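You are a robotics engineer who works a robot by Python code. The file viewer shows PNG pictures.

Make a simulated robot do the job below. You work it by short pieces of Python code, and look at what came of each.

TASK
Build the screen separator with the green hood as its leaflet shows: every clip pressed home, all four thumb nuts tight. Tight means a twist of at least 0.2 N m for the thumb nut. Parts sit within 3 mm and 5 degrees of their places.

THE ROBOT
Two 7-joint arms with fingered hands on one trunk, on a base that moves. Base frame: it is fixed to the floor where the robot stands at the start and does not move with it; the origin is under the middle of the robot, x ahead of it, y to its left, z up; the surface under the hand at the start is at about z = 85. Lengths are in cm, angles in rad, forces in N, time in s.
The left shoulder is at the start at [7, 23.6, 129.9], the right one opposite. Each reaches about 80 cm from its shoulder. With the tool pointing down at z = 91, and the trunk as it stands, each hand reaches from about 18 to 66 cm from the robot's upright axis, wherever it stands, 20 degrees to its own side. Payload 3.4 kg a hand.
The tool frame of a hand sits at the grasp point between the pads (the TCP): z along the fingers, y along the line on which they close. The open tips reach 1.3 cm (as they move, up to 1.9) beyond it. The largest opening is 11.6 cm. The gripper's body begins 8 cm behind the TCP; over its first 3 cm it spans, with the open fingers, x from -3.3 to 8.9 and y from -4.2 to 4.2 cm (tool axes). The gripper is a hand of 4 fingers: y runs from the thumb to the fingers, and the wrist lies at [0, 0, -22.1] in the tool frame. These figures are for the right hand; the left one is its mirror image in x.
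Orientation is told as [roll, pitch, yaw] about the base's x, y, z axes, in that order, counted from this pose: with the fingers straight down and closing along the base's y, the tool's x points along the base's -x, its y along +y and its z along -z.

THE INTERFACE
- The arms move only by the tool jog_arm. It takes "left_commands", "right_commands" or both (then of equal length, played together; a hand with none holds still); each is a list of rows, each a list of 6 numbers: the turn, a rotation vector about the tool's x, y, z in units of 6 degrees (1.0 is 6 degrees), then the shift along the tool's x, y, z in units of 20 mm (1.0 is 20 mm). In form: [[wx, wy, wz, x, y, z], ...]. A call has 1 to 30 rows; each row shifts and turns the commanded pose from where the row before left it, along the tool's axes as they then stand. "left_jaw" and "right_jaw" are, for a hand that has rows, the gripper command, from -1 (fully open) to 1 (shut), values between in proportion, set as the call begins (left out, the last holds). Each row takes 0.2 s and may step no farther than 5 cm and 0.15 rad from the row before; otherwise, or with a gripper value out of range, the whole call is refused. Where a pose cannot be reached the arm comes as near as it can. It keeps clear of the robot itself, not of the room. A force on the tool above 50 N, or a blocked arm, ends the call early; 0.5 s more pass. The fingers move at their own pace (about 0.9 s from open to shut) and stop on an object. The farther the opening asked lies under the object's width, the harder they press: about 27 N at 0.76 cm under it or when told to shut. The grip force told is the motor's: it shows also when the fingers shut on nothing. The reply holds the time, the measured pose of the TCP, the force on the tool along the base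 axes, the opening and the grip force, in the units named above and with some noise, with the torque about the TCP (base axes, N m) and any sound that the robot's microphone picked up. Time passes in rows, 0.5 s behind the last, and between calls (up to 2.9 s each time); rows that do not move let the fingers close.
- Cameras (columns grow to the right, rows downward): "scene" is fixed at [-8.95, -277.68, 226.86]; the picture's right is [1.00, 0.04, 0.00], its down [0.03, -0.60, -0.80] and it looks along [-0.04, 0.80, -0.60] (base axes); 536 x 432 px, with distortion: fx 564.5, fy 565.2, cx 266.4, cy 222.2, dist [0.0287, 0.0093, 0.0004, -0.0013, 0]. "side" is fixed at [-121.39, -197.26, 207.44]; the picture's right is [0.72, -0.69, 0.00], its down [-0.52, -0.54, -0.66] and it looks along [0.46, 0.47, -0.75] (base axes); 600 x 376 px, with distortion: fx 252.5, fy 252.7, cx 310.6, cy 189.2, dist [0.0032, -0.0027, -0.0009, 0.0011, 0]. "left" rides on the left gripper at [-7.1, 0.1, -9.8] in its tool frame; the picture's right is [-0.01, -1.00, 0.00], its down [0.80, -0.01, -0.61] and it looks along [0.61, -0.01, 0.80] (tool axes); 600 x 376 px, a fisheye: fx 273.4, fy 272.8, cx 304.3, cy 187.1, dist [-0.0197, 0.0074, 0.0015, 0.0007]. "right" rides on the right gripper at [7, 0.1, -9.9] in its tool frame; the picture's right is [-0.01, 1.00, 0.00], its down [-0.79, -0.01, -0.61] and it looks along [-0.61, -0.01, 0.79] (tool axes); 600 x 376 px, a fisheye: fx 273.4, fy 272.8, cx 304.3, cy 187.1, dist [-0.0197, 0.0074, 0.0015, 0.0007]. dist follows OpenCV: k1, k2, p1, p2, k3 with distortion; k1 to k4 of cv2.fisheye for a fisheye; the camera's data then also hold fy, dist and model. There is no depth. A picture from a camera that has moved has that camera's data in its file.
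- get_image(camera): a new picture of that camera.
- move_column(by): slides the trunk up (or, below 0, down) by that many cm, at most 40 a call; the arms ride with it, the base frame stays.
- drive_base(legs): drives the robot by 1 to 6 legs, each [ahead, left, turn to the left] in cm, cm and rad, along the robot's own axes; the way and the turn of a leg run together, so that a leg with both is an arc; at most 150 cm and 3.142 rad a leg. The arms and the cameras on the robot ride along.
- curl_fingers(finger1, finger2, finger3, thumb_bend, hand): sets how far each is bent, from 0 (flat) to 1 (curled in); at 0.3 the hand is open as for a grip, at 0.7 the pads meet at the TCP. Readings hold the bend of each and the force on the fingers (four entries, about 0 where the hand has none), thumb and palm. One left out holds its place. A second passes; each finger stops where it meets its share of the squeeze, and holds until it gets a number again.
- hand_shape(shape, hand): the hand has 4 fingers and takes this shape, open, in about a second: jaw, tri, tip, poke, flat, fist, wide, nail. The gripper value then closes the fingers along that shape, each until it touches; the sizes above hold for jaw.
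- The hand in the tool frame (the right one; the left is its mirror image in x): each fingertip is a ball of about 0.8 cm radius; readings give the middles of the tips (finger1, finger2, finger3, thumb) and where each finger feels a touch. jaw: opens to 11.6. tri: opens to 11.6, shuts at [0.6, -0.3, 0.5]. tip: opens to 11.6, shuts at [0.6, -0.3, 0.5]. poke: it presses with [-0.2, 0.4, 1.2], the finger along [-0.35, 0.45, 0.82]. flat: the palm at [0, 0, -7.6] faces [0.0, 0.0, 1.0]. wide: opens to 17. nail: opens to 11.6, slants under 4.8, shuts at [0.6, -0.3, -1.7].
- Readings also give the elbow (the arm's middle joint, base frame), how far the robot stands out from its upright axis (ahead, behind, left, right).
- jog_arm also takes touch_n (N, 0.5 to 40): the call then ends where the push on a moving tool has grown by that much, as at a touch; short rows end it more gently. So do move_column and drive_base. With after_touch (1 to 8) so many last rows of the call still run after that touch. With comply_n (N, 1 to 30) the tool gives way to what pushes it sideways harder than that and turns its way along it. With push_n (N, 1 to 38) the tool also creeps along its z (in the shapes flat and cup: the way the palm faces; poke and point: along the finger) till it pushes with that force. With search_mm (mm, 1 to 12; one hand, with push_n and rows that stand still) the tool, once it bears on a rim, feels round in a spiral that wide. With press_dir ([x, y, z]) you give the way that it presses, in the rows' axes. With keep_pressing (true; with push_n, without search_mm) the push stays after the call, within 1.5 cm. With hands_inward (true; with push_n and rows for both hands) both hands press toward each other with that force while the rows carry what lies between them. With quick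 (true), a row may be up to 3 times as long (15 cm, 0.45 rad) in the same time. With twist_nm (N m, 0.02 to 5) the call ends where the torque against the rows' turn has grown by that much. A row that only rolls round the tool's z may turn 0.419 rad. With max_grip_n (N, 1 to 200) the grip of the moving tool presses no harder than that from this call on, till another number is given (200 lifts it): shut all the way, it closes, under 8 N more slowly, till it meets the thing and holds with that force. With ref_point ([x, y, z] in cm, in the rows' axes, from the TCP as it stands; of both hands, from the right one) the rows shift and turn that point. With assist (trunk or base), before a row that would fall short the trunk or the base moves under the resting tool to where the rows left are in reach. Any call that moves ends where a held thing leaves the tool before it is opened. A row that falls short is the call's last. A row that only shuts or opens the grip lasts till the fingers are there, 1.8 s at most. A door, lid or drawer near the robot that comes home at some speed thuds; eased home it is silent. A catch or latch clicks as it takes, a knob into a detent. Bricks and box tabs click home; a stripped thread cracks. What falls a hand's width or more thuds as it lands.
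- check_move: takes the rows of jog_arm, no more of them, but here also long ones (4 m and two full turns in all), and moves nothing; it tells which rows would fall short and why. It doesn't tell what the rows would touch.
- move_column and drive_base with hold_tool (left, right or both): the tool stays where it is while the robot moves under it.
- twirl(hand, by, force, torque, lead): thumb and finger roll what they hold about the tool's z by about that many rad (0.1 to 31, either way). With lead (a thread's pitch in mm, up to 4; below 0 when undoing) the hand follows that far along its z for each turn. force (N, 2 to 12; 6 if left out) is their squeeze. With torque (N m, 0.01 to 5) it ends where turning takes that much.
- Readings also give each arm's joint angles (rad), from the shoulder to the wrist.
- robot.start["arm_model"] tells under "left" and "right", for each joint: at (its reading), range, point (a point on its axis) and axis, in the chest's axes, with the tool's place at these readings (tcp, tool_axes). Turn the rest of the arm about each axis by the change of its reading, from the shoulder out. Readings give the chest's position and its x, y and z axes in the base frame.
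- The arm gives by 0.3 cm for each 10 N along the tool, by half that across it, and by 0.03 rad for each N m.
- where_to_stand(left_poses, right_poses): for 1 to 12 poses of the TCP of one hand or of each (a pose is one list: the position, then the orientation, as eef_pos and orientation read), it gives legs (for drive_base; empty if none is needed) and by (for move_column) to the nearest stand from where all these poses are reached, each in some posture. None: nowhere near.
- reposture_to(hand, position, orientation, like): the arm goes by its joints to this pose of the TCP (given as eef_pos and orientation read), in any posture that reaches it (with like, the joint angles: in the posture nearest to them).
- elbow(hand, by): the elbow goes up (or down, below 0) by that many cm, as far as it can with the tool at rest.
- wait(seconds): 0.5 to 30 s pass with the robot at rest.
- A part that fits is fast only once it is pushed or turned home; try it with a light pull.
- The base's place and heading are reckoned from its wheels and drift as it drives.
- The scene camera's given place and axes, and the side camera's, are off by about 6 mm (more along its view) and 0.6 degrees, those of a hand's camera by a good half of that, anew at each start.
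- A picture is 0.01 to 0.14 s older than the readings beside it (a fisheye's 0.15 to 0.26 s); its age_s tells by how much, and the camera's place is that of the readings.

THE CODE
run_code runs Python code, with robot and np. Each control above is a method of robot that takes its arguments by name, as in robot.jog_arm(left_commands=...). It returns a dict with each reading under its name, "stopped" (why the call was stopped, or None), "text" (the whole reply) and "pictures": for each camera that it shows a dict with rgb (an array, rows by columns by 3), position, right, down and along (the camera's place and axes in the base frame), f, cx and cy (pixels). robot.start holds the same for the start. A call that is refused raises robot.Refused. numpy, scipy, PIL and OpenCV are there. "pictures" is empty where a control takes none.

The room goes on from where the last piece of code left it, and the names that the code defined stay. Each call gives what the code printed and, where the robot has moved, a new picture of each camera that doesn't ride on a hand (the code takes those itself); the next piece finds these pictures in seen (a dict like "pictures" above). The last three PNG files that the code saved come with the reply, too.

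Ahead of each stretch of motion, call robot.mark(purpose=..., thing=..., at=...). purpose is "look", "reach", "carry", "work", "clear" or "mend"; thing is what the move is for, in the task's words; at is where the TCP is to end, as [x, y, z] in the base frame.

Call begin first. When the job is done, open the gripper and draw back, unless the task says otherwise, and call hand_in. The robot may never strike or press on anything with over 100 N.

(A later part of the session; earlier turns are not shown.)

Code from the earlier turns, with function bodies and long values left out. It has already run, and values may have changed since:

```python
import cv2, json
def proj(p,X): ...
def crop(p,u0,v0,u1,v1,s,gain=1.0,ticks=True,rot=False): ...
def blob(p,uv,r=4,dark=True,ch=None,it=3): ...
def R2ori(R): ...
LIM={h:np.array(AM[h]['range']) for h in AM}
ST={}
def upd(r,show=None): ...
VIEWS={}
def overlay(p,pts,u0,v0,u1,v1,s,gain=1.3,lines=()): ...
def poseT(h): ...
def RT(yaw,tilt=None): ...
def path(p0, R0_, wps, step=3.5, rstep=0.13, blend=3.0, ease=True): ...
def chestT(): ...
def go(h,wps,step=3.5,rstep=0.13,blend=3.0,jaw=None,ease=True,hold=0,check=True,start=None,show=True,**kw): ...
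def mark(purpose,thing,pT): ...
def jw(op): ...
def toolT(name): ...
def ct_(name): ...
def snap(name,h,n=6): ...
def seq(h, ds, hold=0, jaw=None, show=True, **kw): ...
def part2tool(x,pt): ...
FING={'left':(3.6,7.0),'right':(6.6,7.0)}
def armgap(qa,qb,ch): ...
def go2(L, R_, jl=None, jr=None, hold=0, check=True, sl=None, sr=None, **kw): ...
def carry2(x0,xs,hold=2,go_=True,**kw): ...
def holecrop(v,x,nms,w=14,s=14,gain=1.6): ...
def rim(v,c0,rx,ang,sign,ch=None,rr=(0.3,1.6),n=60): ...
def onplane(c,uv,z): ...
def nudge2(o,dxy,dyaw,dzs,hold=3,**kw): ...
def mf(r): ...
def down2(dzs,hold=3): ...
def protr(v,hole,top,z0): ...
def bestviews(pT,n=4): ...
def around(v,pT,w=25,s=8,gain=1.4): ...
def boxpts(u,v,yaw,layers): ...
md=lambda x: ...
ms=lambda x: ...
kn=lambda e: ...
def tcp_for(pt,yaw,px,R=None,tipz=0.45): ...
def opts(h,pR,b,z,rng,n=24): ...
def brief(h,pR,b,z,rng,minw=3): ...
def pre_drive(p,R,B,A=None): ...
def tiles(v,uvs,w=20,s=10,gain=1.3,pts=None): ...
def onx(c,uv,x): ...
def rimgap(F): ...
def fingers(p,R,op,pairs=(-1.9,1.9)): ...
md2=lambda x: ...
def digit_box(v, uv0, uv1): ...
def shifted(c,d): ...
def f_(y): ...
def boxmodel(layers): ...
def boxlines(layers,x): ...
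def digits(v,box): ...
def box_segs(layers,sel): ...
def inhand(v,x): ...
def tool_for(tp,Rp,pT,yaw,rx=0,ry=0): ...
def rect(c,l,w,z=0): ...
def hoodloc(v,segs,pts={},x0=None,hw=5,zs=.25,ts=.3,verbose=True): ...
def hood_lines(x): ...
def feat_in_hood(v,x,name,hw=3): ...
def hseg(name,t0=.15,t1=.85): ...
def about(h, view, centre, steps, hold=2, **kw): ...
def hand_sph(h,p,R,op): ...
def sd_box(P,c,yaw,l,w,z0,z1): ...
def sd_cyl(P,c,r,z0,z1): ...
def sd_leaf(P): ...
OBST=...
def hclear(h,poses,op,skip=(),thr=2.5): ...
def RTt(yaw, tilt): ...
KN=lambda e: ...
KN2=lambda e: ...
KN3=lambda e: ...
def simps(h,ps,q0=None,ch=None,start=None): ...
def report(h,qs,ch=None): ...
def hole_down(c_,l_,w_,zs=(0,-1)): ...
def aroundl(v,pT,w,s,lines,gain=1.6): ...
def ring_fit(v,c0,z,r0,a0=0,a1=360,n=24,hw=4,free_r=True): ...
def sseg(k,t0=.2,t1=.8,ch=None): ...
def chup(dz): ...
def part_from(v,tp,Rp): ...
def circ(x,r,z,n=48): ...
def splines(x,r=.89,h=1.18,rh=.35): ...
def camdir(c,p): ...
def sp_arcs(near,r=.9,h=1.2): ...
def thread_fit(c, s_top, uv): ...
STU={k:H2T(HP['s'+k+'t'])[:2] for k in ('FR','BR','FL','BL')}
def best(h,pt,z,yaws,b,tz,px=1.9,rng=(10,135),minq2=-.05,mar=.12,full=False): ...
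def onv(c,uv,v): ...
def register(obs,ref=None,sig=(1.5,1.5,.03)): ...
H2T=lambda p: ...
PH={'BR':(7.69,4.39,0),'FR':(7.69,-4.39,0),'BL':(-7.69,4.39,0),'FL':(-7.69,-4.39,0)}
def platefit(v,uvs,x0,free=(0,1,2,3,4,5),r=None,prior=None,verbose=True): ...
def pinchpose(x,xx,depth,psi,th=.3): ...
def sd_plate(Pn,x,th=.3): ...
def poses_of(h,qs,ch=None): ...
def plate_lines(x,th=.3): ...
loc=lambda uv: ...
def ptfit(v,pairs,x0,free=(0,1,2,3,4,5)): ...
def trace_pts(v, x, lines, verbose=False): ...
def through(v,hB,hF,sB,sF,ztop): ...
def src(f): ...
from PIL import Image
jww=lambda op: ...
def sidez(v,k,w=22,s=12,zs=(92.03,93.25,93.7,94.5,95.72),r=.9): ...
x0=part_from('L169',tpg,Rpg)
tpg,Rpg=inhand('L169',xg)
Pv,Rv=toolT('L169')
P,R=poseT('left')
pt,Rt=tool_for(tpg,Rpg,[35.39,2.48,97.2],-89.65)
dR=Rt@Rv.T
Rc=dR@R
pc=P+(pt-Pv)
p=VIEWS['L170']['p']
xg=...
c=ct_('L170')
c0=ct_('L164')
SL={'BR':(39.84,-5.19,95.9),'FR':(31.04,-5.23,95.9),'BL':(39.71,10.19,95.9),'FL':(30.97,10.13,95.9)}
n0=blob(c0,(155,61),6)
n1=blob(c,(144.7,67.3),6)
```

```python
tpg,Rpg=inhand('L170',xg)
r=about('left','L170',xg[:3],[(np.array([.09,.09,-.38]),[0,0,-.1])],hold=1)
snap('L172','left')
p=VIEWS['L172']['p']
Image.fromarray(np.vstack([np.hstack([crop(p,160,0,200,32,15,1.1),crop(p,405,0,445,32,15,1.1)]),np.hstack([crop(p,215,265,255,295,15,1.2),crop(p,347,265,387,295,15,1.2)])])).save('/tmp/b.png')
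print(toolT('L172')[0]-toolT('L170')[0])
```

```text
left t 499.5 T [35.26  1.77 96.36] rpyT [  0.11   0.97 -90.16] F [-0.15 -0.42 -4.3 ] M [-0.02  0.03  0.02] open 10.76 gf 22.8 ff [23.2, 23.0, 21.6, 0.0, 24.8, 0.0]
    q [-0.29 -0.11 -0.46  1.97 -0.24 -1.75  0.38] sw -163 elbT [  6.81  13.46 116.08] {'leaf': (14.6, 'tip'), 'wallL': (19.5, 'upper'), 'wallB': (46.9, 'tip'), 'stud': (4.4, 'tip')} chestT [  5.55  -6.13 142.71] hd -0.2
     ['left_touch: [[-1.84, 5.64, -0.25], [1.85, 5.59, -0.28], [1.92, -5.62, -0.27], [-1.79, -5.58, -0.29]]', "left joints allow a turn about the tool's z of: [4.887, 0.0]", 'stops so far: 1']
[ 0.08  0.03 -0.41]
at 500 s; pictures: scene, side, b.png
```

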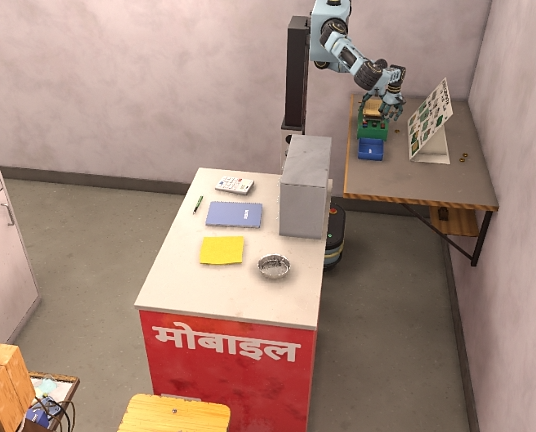

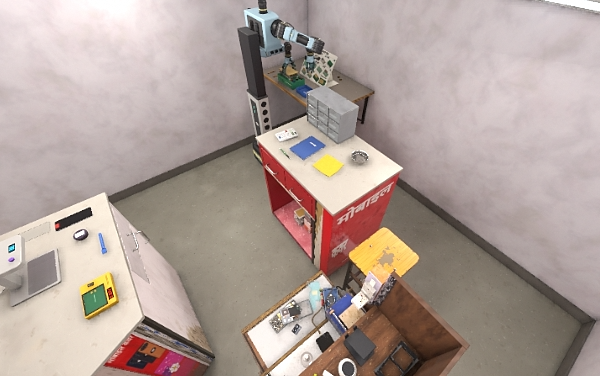

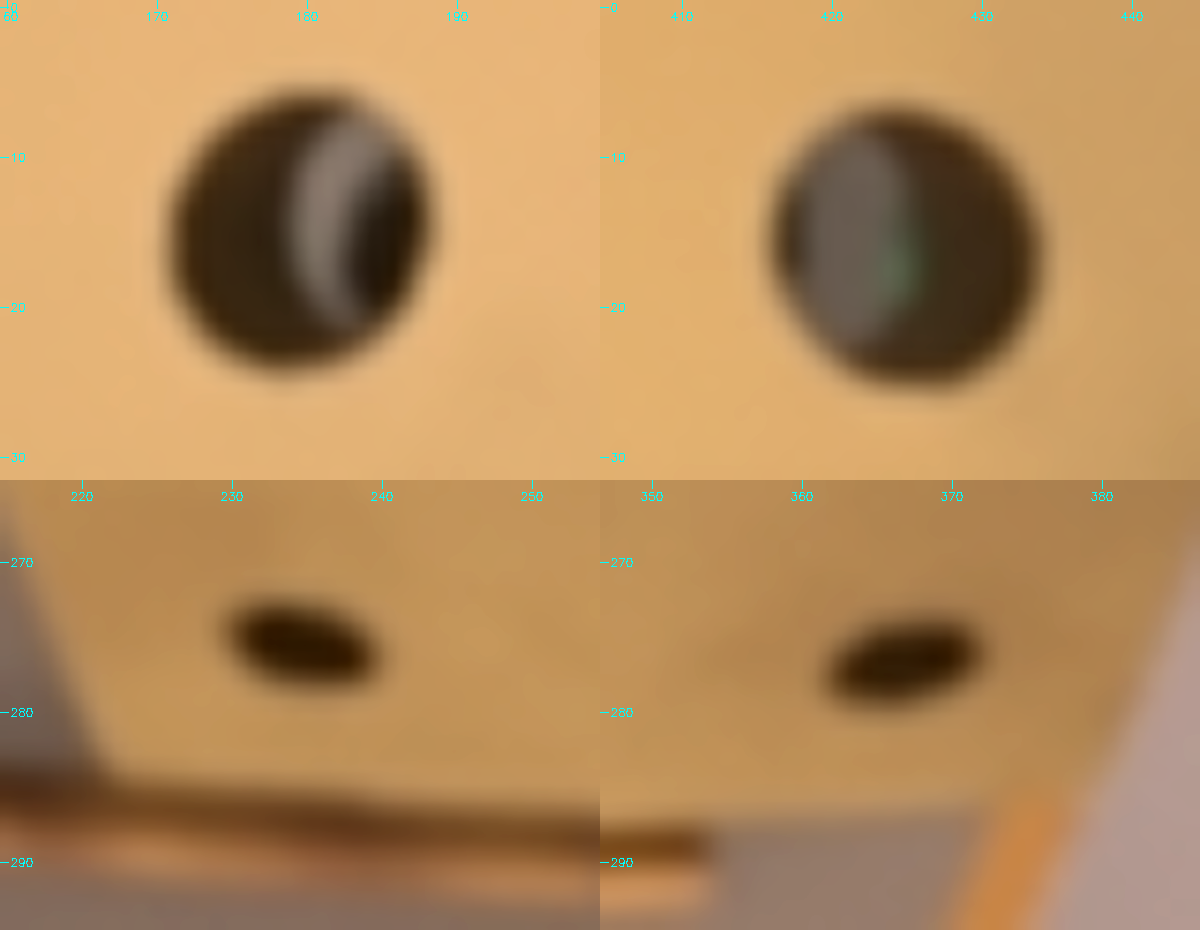

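```python
xg=platefit('L172',{'BR':(179.6,15.0),'FR':(425.0,16.1),'BL':(234.7,275.6),'FL':(366.8,276.9)},[35.39,2.48,96.7,0,0,-89.65],r=False); print(inhand('L172',xg)[0])
through('L172',(179.6,15.0),(425.0,16.1),(188.9,16.3),(412,14.9),xg[2])
c=ct_('L172')
for k,s_ in SL.items(): print(k,proj(c,np.array(s_)).round(1),part2tool(xg,PH[k]).round(2))
for v in ('L164','L170','L172'):
    c=ct_(v); n1=blob(c,proj(c,np.array([48.87,-1.36,85.8])),6); print(v,np.degrees(R2ori(toolT(v)[1])),onplane(c,n1,85.8))
# turn between the two pictures from far background features
def flowrot(a,b,masks):
    ga=cv2.cvtColor(VIEWS[a]['p']['rgb'],cv2.COLOR_RGB2GRAY); gb=cv2.cvtColor(VIEWS[b]['p']['rgb'],cv2.COLOR_RGB2GRAY)
    m=np.zeros_like(ga)
    for u0,v0,u1,v1 in masks: m[v0:v1,u0:u1]=255
    pa=cv2.goodFeaturesToTrack(ga,80,.03,5,mask=m); pb,s,e=cv2.calcOpticalFlowPyrLK(ga,gb,pa,None,winSize=(11,11))
    return pa[s[:,0]==1,0],pb[s[:,0]==1,0]
pa,pb=flowrot('L170','L172',[(15,20,100,250),(470,10,590,170)])
ca,cb=ct_('L170'),ct_('L172')
X=[onplane(ca,a,88 if a[0]<300 else 40) for a in pa]; dd=pb-proj(cb,np.array(X))
print('left',np.median(dd[pa[:,0]<300],0),'right',np.median(dd[pa[:,0]>300],0))
```

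```text
L172 plate [35.35, 2.45, 96.68, 0.01, 0.17, -90.19] res [-0.07, -0.16, -0.07, 0.12, 0.21, -0.0, -0.06, 0.05] {'BR': [179.6, 15.0], 'FR': [425.0, 16.1], 'BL': [234.7, 275.6], 'FL': [366.8, 276.9]}
[ 0.71  0.06 -0.28]
hole span 8.76, studs 1.09 below top offset [0.09 0.08] turn 0.49 stud line 0.38
BR [184.8  15.7] [39.72 -5.26 96.66]
FR [414.8  14.4] [30.94 -5.23 96.66]
BL [237.8 266.6] [39.77 10.12 96.71]
FL [365.4 267.1] [30.99 10.15 96.7 ]
L164 [ -0.09   0.63 -90.2 ] [48.89 -1.39 85.8 ]
L170 [  0.06   0.97 -89.46] [48.86 -1.34 85.8 ]
L172 [  0.11   0.94 -90.12] [48.79 -1.39 85.8 ]
left [ 0.02 -0.75] right [0.29 0.71]
at 500 s; pictures: none, as the robot has not moved
```

```python
r=about('left','L172',xg[:3],[(np.array([.03,.06,-.05]),[0,0,.45]),(np.array([0,0,-.15]),[0,0,0]),(np.array([0,0,-.25]),[0,0,0]),(np.array([0,0,-.3]),[0,0,0])],hold=1,touch_n=4)
snap('L173','left')
p=VIEWS['L173']['p']
Image.fromarray(np.vstack([np.hstack([crop(p,160,0,200,32,15,1.1),crop(p,405,0,445,32,15,1.1)]),np.hstack([crop(p,215,265,255,295,15,1.2),crop(p,347,265,387,295,15,1.2)])])).save('/tmp/b.png')
print(toolT('L173')[0]-toolT('L172')[0],np.degrees(R2ori(toolT('L173')[1])))
```

```text
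left t 500.8 T [35.24  1.91 95.7 ] rpyT [  0.     0.86 -89.65] F [ 1.55  0.49 -4.1 ] M [-0.02  0.01 -0.03] open 10.76 gf 21.4 ff [23.7, 23.6, 21.0, 0.0, 25.8, 0.0]
    q [-0.29 -0.11 -0.45  1.95 -0.24 -1.73  0.39] sw -163 elbT [  6.91  13.63 116.3 ] {'leaf': (14.2, 'tip'), 'wallL': (19.5, 'upper'), 'wallB': (46.9, 'tip'), 'stud': (4.5, 'tip')} chestT [  5.56  -6.12 142.71] hd -0.2
     ['left_touch: [[-1.94, 5.72, -0.33], [1.91, 5.73, -0.18], [1.86, -5.56, -0.34], [-1.72, -5.49, -0.29]]', "left joints allow a turn about the tool's z of: [4.887, 0.0]", 'stops so far: 1']
[-0.01  0.12 -0.75] [ -0.01   0.9  -89.58]
at 501 s; pictures: scene, side, b.png
```

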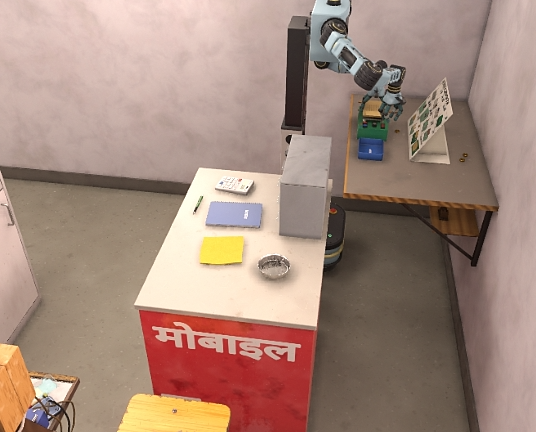

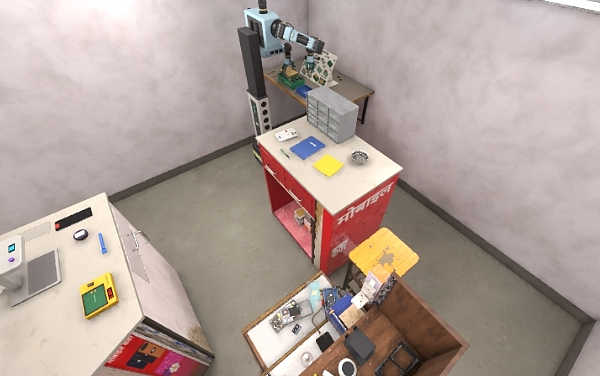

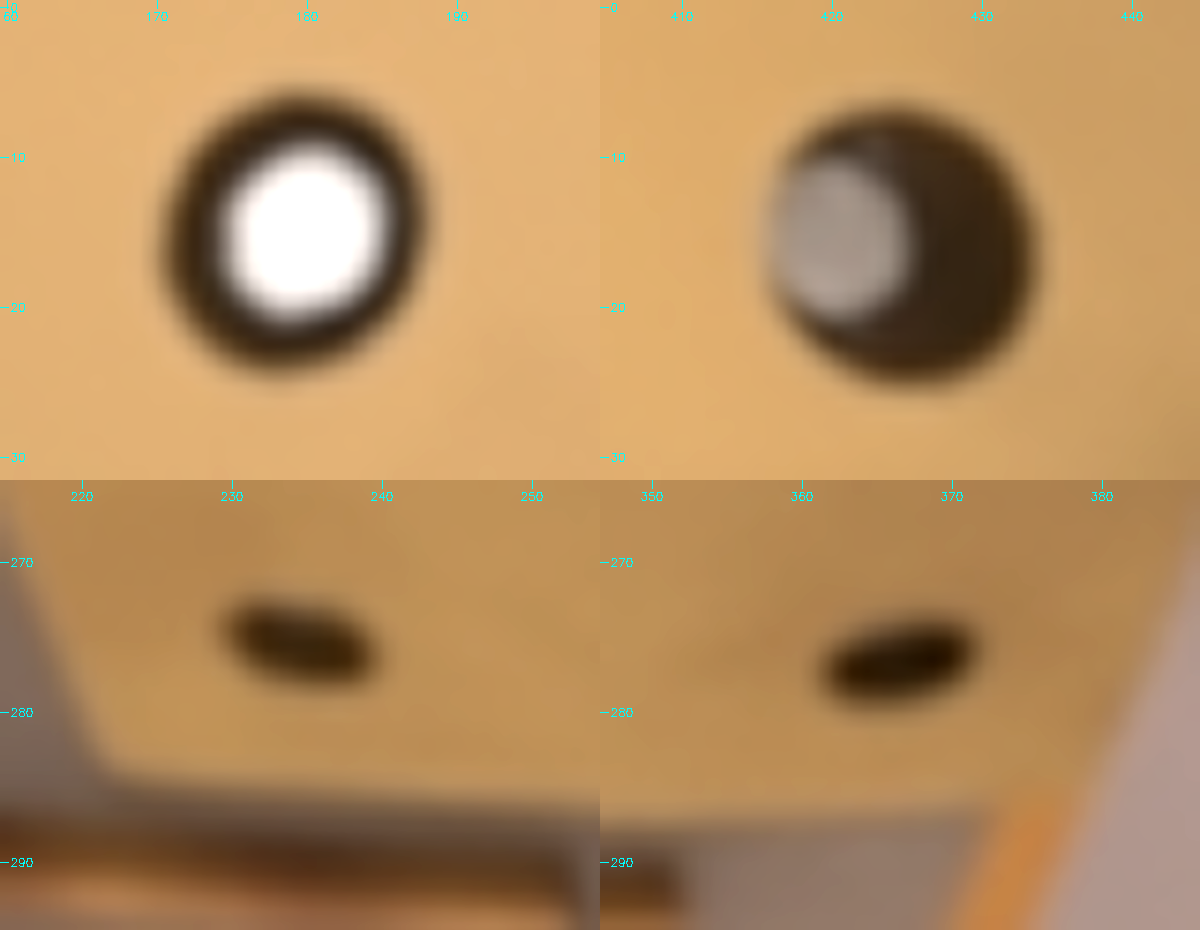

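```python
r=seq('left',[[.06,-.02,-.3],[0,0,-.35],[0,0,-.35],[0,0,-.3]],hold=1,touch_n=5)
snap('L174','left')
Image.fromarray(crop(VIEWS['L174']['p'],0,0,600,376,2,1.2)).save('/tmp/a.png')
print(toolT('L174')[0]-toolT('L173')[0],ST['left_fingertips'])
snap('R175','right')
Image.fromarray(crop(VIEWS['R175']['p'],215,235,325,335,9,1.1)).save('/tmp/b.png')
```

```text
left t 502.5 T [35.33  1.78 94.84] rpyT [  0.4    0.97 -89.59] F [ 0.52 -0.14 -0.9 ] M [-0.03 -0.06  0.03] open 10.48 gf 21.3 ff [20.3, 19.6, 19.1, 0.0, 20.6, 0.0]
    q [-0.29 -0.1  -0.45  1.92 -0.24 -1.69  0.39] sw -163 elbT [  6.93  13.58 116.35] {'leaf': (13.7, 'tip'), 'wallL': (19.5, 'upper'), 'wallB': (46.8, 'tip'), 'stud': (4.6, 'tip')} chestT [  5.53  -6.09 142.79] hd -0.2
    STOPPED: stopped in row 5 (left hand): the force on the tool changed by as much as was asked; the commanded pose now lies on the row's line, as far along as the tool got
     ['left_touch: [[-1.91, 5.68, 0.02], [1.87, 5.6, 0.0], [1.88, -5.58, 0.07], [-1.78, -5.66, 0.01]]', "left joints allow a turn about the tool's z of: [4.887, 0.0]", 'stops so far: 1', "stopped in row 5 (left hand): the force on the tool changed by as much as was asked; the commanded pose now lies on the row's line, as far along as the tool got"]
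[ 0.03 -0.05 -0.74] [[-1.84, 5.9, 0.45], [1.9, 5.93, 0.55], [1.92, -5.77, 0.65], [-1.89, -5.68, 0.6]]
at 503 s; pictures: scene, side, a.png, b.png
```

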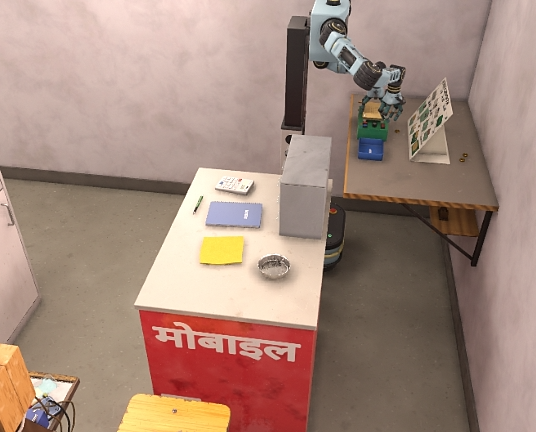

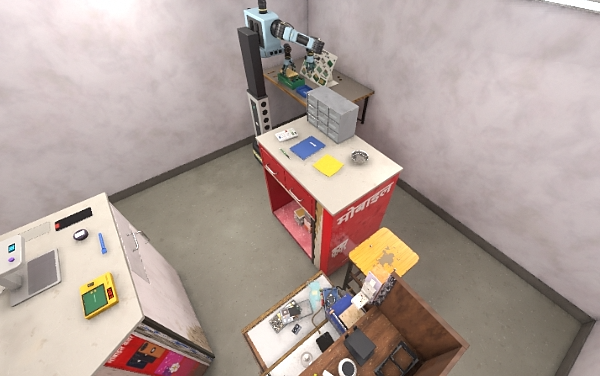

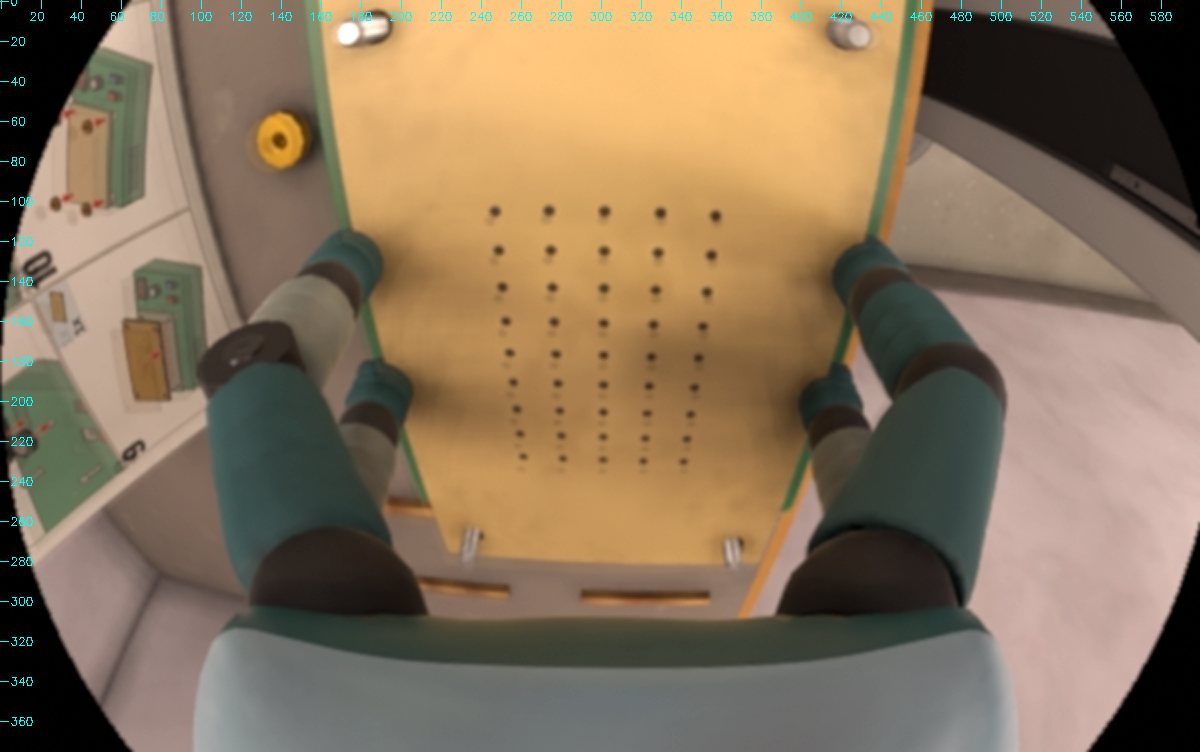

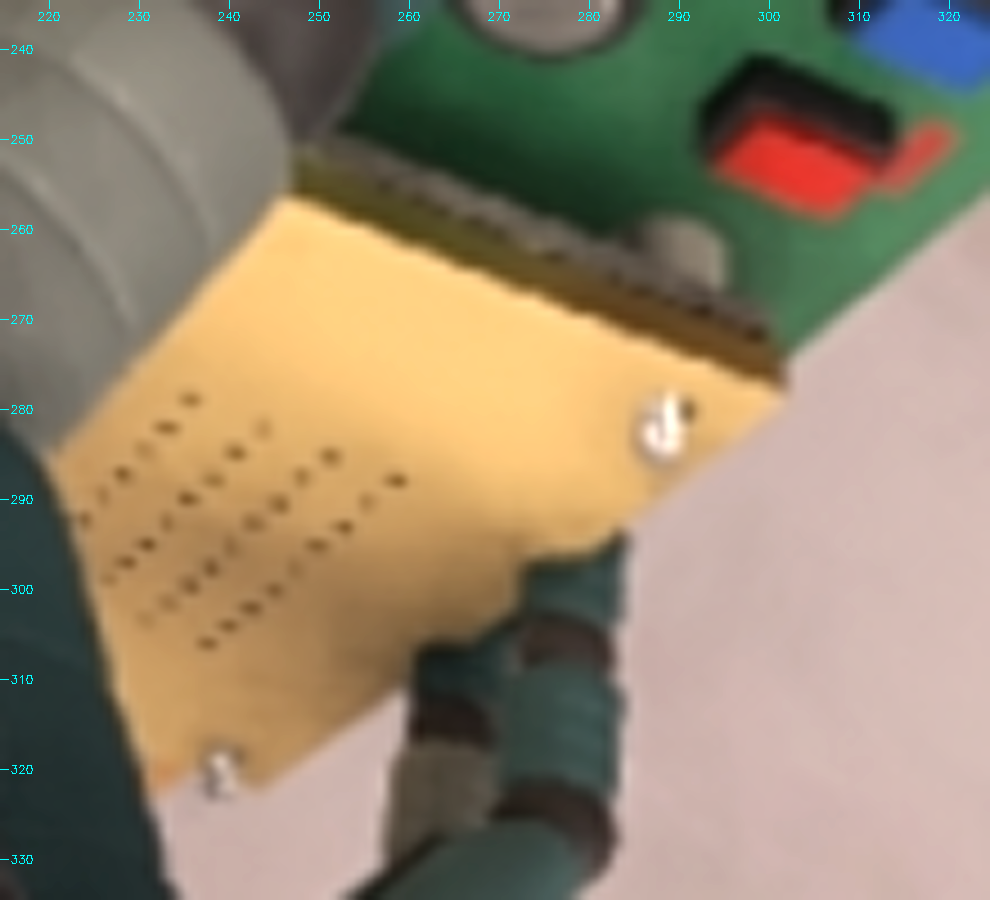

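```python
PL,RL=poseT('left'); PR,RR=poseT('right')
nA=np.array([48.8,-1.36,85.4])
RLp=RT(-90)
Lp=[(PL+[0,0,0],RL)]*3+path(PL,RL,[(PL+[0,0,5.5],RL),(np.array([31.,24,101.5]),RLp)],step=3.5,blend=2)
Rn=RT(178); pn=nA-Rn@[1.9,0,0]; 
Rp_=path(PR,RR,[(np.r_[pn[:2]+[.3,-3],101],Rn),(np.r_[pn[:2],96],Rn),(np.r_[pn[:2],90],Rn)],step=3.5)
n=len(Lp)+5; Lp2=Lp+[Lp[-1]]*(n-len(Lp)); Rp2=[(PR,RR)]*(n-len(Rp_))+Rp_
ql=simps('left',Lp2); qr=simps('right',Rp2); report('left',ql); report('right',qr)
print(n,[armgap(a,b,chestT())[0] for a,b in zip(ql,qr)])
OBST['gold']=('b',(35.39,2.5),-89.6,18,11.2,93.2,94.7); OBST.pop('heat',None)
FING['right']=(2.3,5.9)
print(hclear('right',Rp2+[(np.r_[pn[:2],86.3],Rn)],3.4,skip=('nutA',)))
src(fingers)
# stroke range at FR from this stance
for k in ('FR','BR','FL','BL'):
    ps=[(np.r_[STU[k],97]-RT(y)@[1.9,0,0],RT(y)) for y in np.arange(178,356,8)]; ps2=[(np.r_[STU[k],96]-RT(y)@[1.9,0,0],RT(y)) for y in np.arange(354,0,-8)]
    qs=simps('right',path(*Rp2[-1],[(np.r_[pn[:2],99],Rn),ps[0]])+ps+ps2,q0=qr[-1],start=Rp2[-1]); print(k,qs[-len(ps2)].round(2),qs[-1].round(2)); report('right',qs)
print(LIM['right'])
```

```text
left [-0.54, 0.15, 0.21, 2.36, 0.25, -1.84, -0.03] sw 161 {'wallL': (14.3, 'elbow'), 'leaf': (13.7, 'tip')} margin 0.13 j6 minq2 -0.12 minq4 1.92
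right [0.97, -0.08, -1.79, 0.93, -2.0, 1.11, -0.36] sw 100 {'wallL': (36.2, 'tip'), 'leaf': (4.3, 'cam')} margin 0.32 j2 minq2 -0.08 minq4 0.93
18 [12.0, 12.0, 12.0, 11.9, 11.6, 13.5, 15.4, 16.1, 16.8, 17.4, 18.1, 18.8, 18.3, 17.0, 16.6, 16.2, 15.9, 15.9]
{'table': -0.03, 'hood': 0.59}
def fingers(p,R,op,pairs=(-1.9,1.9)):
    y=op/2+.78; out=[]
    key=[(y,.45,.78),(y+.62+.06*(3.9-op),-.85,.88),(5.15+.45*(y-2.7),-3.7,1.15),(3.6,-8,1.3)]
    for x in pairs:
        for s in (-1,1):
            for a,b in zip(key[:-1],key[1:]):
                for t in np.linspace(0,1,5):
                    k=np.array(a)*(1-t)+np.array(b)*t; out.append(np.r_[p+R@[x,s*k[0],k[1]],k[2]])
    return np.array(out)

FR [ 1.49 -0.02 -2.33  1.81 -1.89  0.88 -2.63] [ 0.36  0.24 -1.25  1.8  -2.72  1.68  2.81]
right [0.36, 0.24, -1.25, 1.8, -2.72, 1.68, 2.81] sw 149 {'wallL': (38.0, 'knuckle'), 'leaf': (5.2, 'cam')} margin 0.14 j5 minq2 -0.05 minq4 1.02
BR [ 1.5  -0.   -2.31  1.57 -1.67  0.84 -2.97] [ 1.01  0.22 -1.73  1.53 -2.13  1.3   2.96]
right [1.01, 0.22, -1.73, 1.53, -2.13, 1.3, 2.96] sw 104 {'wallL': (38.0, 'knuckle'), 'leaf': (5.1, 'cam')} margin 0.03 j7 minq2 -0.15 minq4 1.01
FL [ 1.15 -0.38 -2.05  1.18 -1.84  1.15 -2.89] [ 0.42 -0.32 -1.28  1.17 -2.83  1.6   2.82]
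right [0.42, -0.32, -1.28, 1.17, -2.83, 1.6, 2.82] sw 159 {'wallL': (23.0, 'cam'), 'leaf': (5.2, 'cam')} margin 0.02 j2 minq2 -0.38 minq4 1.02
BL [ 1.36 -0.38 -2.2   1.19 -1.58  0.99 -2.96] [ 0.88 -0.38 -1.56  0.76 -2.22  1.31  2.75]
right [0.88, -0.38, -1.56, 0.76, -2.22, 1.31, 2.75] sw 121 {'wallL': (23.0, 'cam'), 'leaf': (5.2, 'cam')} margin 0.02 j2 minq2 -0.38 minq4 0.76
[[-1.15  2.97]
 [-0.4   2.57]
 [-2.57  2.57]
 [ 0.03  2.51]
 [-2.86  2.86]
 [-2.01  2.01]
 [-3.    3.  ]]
at 503 s; pictures: none, as the robot has not moved
```

```python
mark('reach','thumb nut',np.r_[pn[:2],86])
r=upd(robot.hand_shape(shape='nail',hand='right'),'right'); print(ST['right_fingertips'])
mark('clear','gold top plate',[31,24,101.5])
PL,RL=poseT('left'); PR,RR=poseT('right')
Lp=[(PL,RL)]*2+path(PL,RL,[(PL+[0,0,5.5],RL),(np.array([31.,24,101.5]),RLp)],step=3.5,blend=2)
Rp_=path(PR,RR,[(np.r_[pn[:2]+[.3,-3],101],Rn),(np.r_[pn[:2],96],Rn),(np.r_[pn[:2],90],Rn)],step=3.5)
n=len(Lp)+5; Lp2=Lp+[Lp[-1]]*(n-len(Lp)); Rp2=[(PR,RR)]*(n-len(Rp_))+Rp_
r=go2(Lp2,Rp2,jl=jww(12.8),jr=jw(3.5),hold=1); print(ST['right_fingertips'])
snap('R176','right'); snap('L177','left')
Image.fromarray(crop(VIEWS['R176']['p'],0,0,600,376,2,1.2)).save('/tmp/a.png')
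Image.fromarray(crop(VIEWS['L177']['p'],0,0,600,376,2,1.2)).save('/tmp/b.png')
```

```text
right t 504.1 T [ 42.03 -24.15 104.18] rpyT [ -0.17  -0.17 125.04] F [-0.39  0.76 -0.7 ] M [-0.01 -0.02 -0.05] open 11.5 gf 0.0 ff [0.1, 0.0, 0.0, 0.0, 0.0, 0.1]
    q [ 1.13  0.95 -1.64  2.08 -2.01  1.33  0.58] sw 93 elbT [ 28.41 -50.47 134.99] {'leaf': (16.4, 'tip'), 'wallL': (61.4, 'knuckle'), 'wallB': (40.2, 'cam'), 'stud': (17.4, 'tip')} chestT [  5.65  -6.   142.75] hd -0.2
     ['left_touch: [[-1.89, 5.66, 0.33], [1.87, 5.63, 0.29], [1.89, -5.63, 0.2], [-1.81, -5.62, 0.17]]', 'stops so far: 1']
[[1.94, 6.52, 0.5], [-1.91, 6.55, 0.49], [-1.96, -6.49, 0.47], [1.82, -6.48, 0.49]]
left t 510.5 T [ 30.9   24.   101.57] rpyT [  0.17  -0.29 -90.05] F [-0.51  0.04 -0.3 ] M [ 0.   -0.01  0.04] open 12.94 gf 0.1 ff [0.1, 0.1, 0.0, 0.1, 0.1, 0.0]
    q [-0.55  0.15  0.21  2.37  0.25 -1.84 -0.03] sw 161 elbT [  0.59  22.53 117.97] {'leaf': (23.3, 'tip'), 'wallL': (13.8, 'elbow'), 'wallB': (51.1, 'tip'), 'stud': (12.2, 'tip')} chestT [  5.61  -5.78 142.68] hd -0.2
right t 510.5 T [46.94 -1.3  89.99] rpyT [  0.29  -0.17 177.98] F [-0.13 -0.62 -0.1 ] M [ 0.01 -0.01  0.  ] open 3.53 gf 0.1 ff [0.1, 0.1, 0.0, 0.0, 0.0, 0.0]
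    q [ 0.96 -0.07 -1.78  0.93 -2.01  1.11 -0.36] sw 100 elbT [ 34.19 -24.82 126.89] {'leaf': (4.1, 'cam'), 'wallL': (37.8, 'knuckle'), 'wallB': (31.6, 'cam'), 'stud': (3.6, 'knuckle')} chestT [  5.61  -5.78 142.68] hd -0.2
     ["left joints allow a turn about the tool's z of: [3.84, -0.873]", "right joints allow a turn about the tool's z of: [3.665, -2.618]", 'stops so far: 1']
[[1.91, 2.47, -1.69], [-1.9, 2.55, -1.71], [-1.84, -2.52, -1.68], [1.78, -2.45, -1.65]]
at 511 s; pictures: scene, side, a.png, b.png
```

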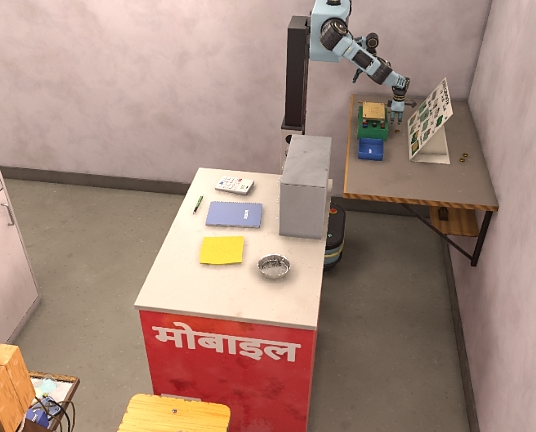

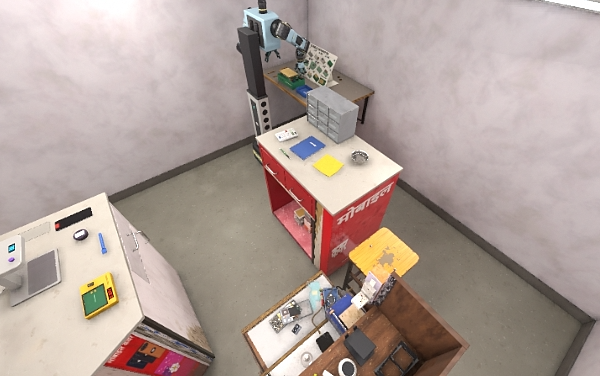

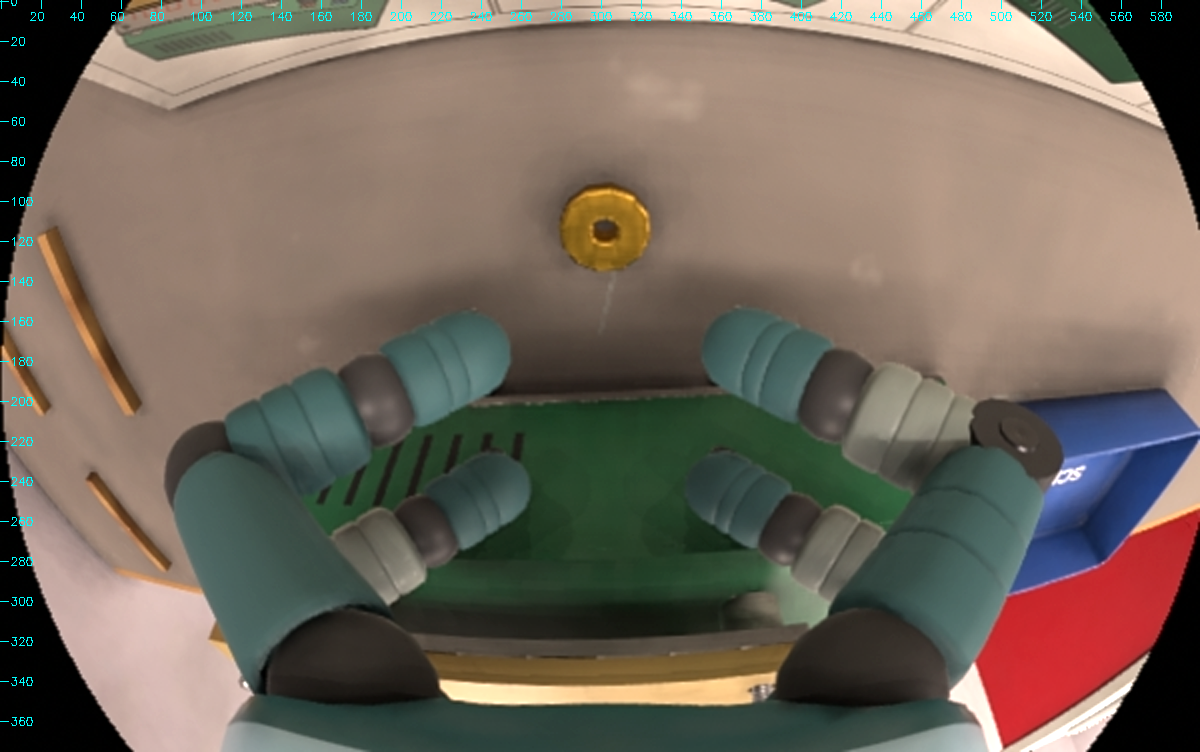

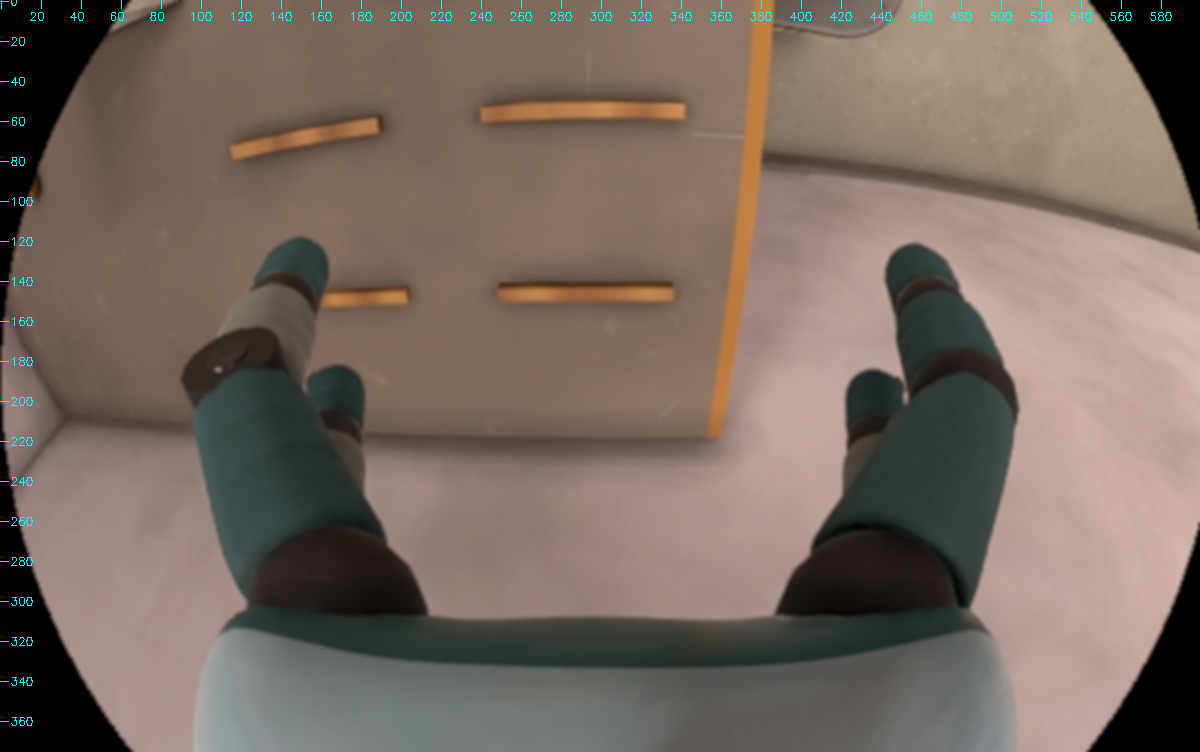

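```python
c=ct_('R176'); Pv,Rv=toolT('R176'); print(Pv,c['position'])
Image.fromarray(crop(c,270,82,335,147,14,1.3)).save('/tmp/a.png')
for z in (85.8,85.95,86.1):
    y,Pp=ring_fit('R176',onplane(c,(302.3,115),z),z,1.15); print(z,y, onplane(c,(302.3,115),z))
for uv in [(240,202),(300,199),(355,196.5)]: print('hood foot',onplane(c,uv,85.6))
for uv in [(230,281),(300,280),(370,278)]: print('hood top edge',onplane(c,uv,92.15))
print(ST['right_fingertips'])
```

```text
[46.91 -1.3  90.05] [54.28 -1.57 99.58]
85.8 [48.61 -1.35  1.24] [48.64 -1.37 85.8 ]
85.95 [48.67 -1.35  1.22] [48.7  -1.37 85.95]
86.1 [48.73 -1.35  1.21] [48.76 -1.37 86.1 ]
hood foot [42.5   3.18 85.6 ]
hood foot [42.59 -0.94 85.6 ]
hood foot [42.61 -4.64 85.6 ]
hood top edge [42.73  2.62 92.15]
hood top edge [42.86 -0.97 92.15]
hood top edge [42.67 -4.47 92.15]
[[1.91, 2.47, -1.69], [-1.9, 2.55, -1.71], [-1.84, -2.52, -1.68], [1.78, -2.45, -1.65]]
at 511 s; pictures: a.png
```

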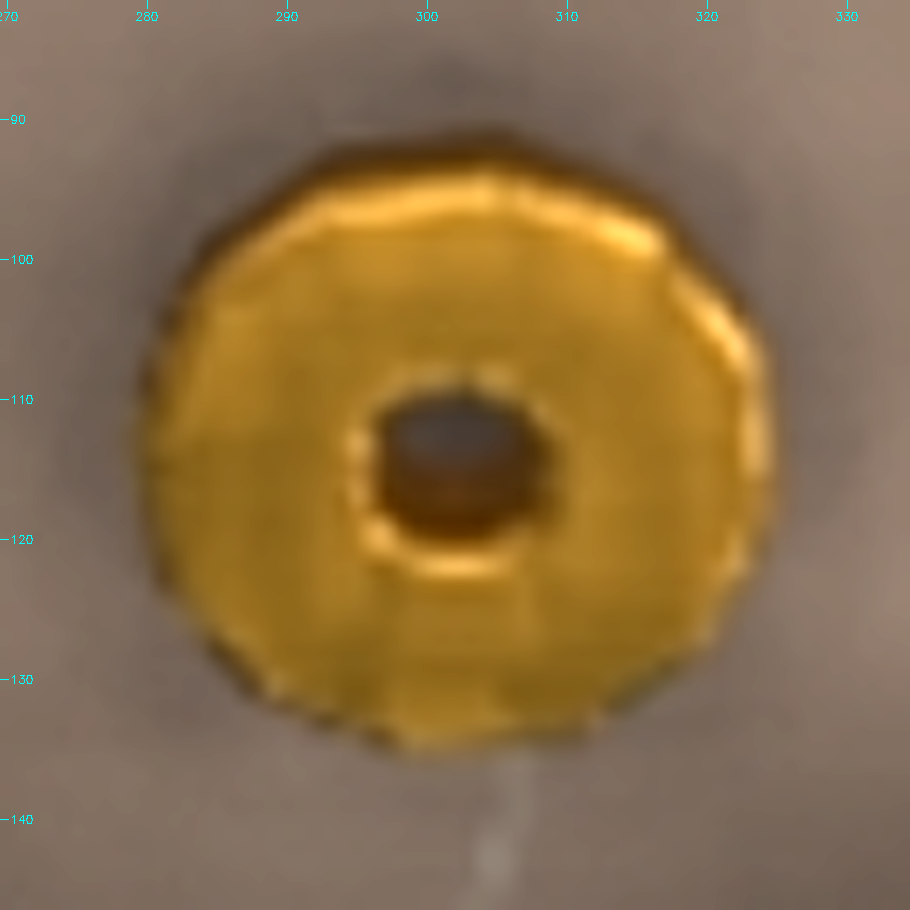

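```python
mark('reach','thumb nut',[46.85,-1.3,84.4])
P,R=poseT('right')
r=seq('right',[[-.02,0,-1.2],[-.02,0,-1.9],[0,0,-1.3],[0,0,-.6]],hold=1)
snap('R178','right')
Image.fromarray(crop(VIEWS['R178']['p'],150,100,450,300,4,1.3)).save('/tmp/a.png')
c=ct_('R178'); Pv,Rv=toolT('R178'); print(Pv)
print(ST['right_fingertips'])
```

```text
right t 512.0 T [46.93 -1.26 84.91] rpyT [  0.29  -0.29 177.98] F [-0.89 -0.11  0.  ] M [-0.01  0.05 -0.01] open 3.53 gf 0.0 ff [0.0, 0.0, 0.0, 0.0, 0.1, 0.0]
    q [ 0.84 -0.23 -1.79  0.56 -1.98  0.99 -0.54] sw 103 elbT [ 31.35 -20.48 124.91] {'leaf': (1.6, 'cam'), 'wallL': (37.8, 'knuckle'), 'wallB': (31.6, 'cam'), 'stud': (3.3, 'knuckle')} chestT [  5.61  -5.77 142.68] hd -0.2
     ["right joints allow a turn about the tool's z of: [3.491, -2.443]", 'stops so far: 1']
[46.95 -1.25 84.96]
[[1.91, 2.47, -1.69], [-1.9, 2.55, -1.71], [-1.84, -2.52, -1.68], [1.78, -2.45, -1.65]]
at 512 s; pictures: scene, side, a.png
```

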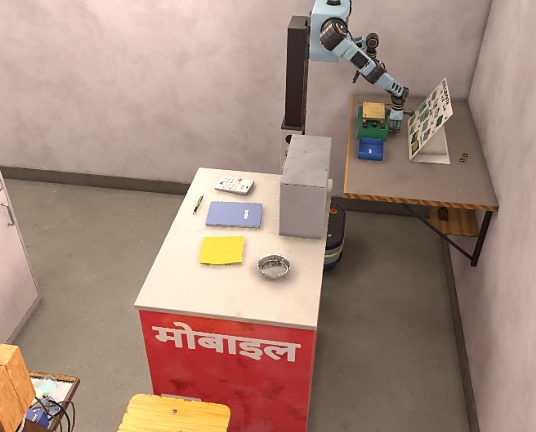

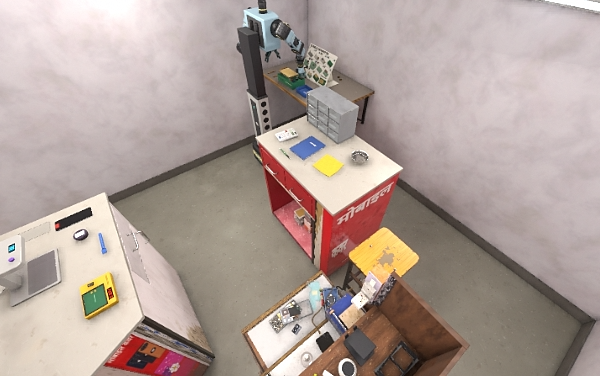

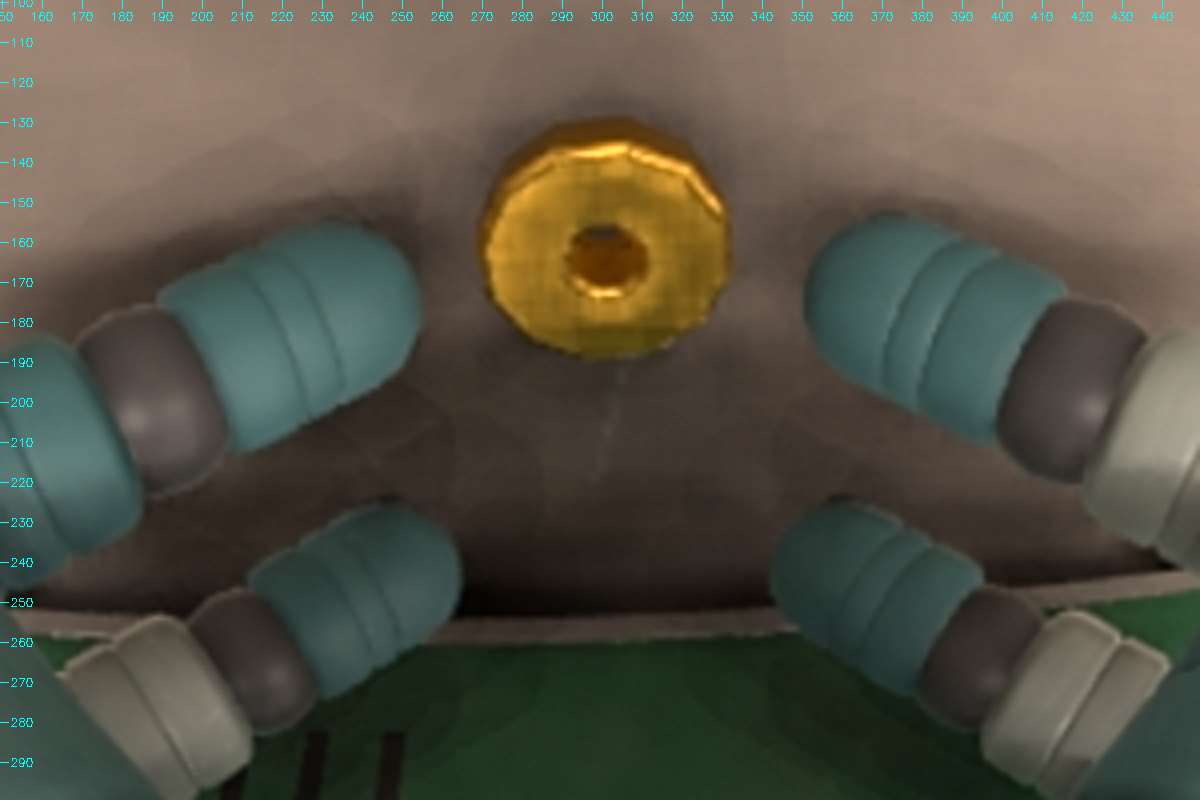

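```python
c=ct_('R178'); Pv,Rv=toolT('R178')
for z in (85.8,85.95,86.1):
    p_=onplane(c,(301.4,164.5),z); print(z,p_,Rv.T@(p_-Pv),'diam',np.linalg.norm(onplane(c,(270,163),z-.1)-onplane(c,(332.5,163),z-.1)), 'diam before',np.linalg.norm(onplane(ct_('R176'),(279.5,114),z-.1)-onplane(ct_('R176'),(324.7,114),z-.1)))
for t in ST['right_fingertips']: print(t,proj(c,Pv+Rv@np.array(t)))
im=overlay(c,{str(i):Pv+Rv@np.array(t) for i,t in enumerate(ST['right_fingertips'])},190,120,410,280,5.4,1.3)
for t in ST['right_fingertips']:
    X=Pv+Rv@np.array(t); uv=(proj(c,X)-[190,120]+.5)*5.4; cv2.circle(im,tuple(np.round(uv).astype(int)),int(273*.78/np.linalg.norm(X-c['position'])*5.4),(0,255,0),1)
Image.fromarray(im).save('/tmp/a.png')
```

```text
85.8 [48.75 -1.26 85.8 ] [ 1.8  -0.04 -0.85] diam 2.384402826966352 diam before 2.4546519014652253
85.95 [48.85 -1.27 85.95] [ 1.89 -0.04 -1.  ] diam 2.343608640506677 diam before 2.428115403348654
86.1 [48.94 -1.27 86.1 ] [ 1.99 -0.04 -1.15] diam 2.302814454047007 diam before 2.4015789052320846
[1.91, 2.47, -1.69] [371.72 174.53]
[-1.9, 2.55, -1.71] [360.36 244.89]
[-1.84, -2.52, -1.68] [246.86 244.26]
[1.78, -2.45, -1.65] [234.81 177.79]
at 512 s; pictures: a.png
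```

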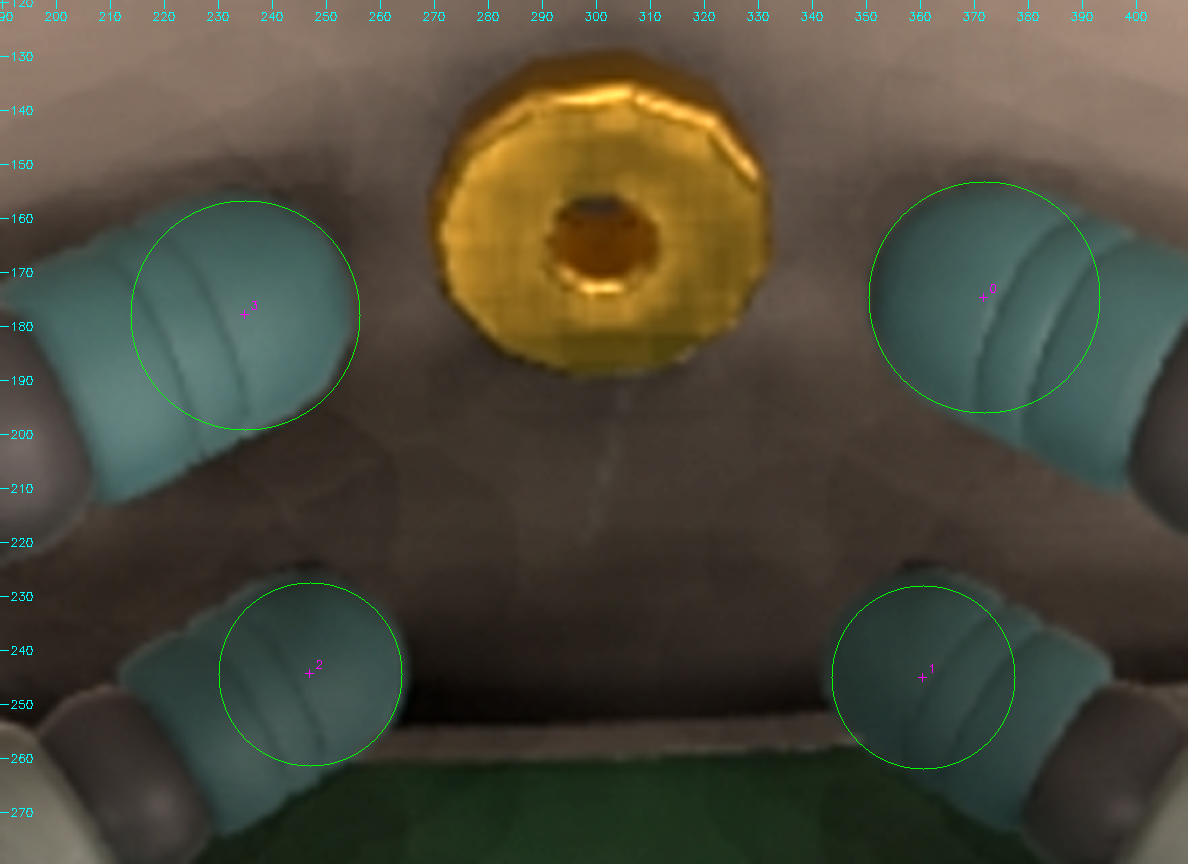

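```python
r=upd(robot.jog_arm(right_commands=[[0]*6]*3,push_n=3),'right'); print(ST['right_fingertips'])
snap('R179','right')
c=ct_('R179'); Pv,Rv=toolT('R179'); print(Pv)
Image.fromarray(crop(c,190,120,410,280,5.4,1.3)).save('/tmp/a.png')
```

```text
right t 513.0 T [47.03 -1.13 84.77] rpyT [  0.29  -0.17 177.87] F [0.24 0.53 0.6 ] M [-0.01 -0.01  0.01] open 3.53 gf 0.0 ff [0.0, 0.1, 0.0, 0.0, 0.1, 0.0]
    q [ 0.84 -0.25 -1.79  0.53 -1.98  0.98 -0.56] sw 103 elbT [ 31.08 -20.05 124.67] {'leaf': (1.4, 'cam'), 'wallL': (37.8, 'knuckle'), 'wallB': (31.6, 'cam'), 'stud': (3.3, 'knuckle')} chestT [  5.59  -5.75 142.68] hd -0.2
     ['left_mean force: [0.31, 0.12, 0.01]', 'right_mean force: [-0.01, -0.07, -0.25]', "right joints allow a turn about the tool's z of: [3.491, -2.443]", 'stops so far: 1']
[[1.91, 2.47, -1.69], [-1.9, 2.55, -1.71], [-1.84, -2.52, -1.68], [1.78, -2.45, -1.65]]
[46.99 -1.22 84.78]
at 513 s; pictures: scene, side, a.png
```

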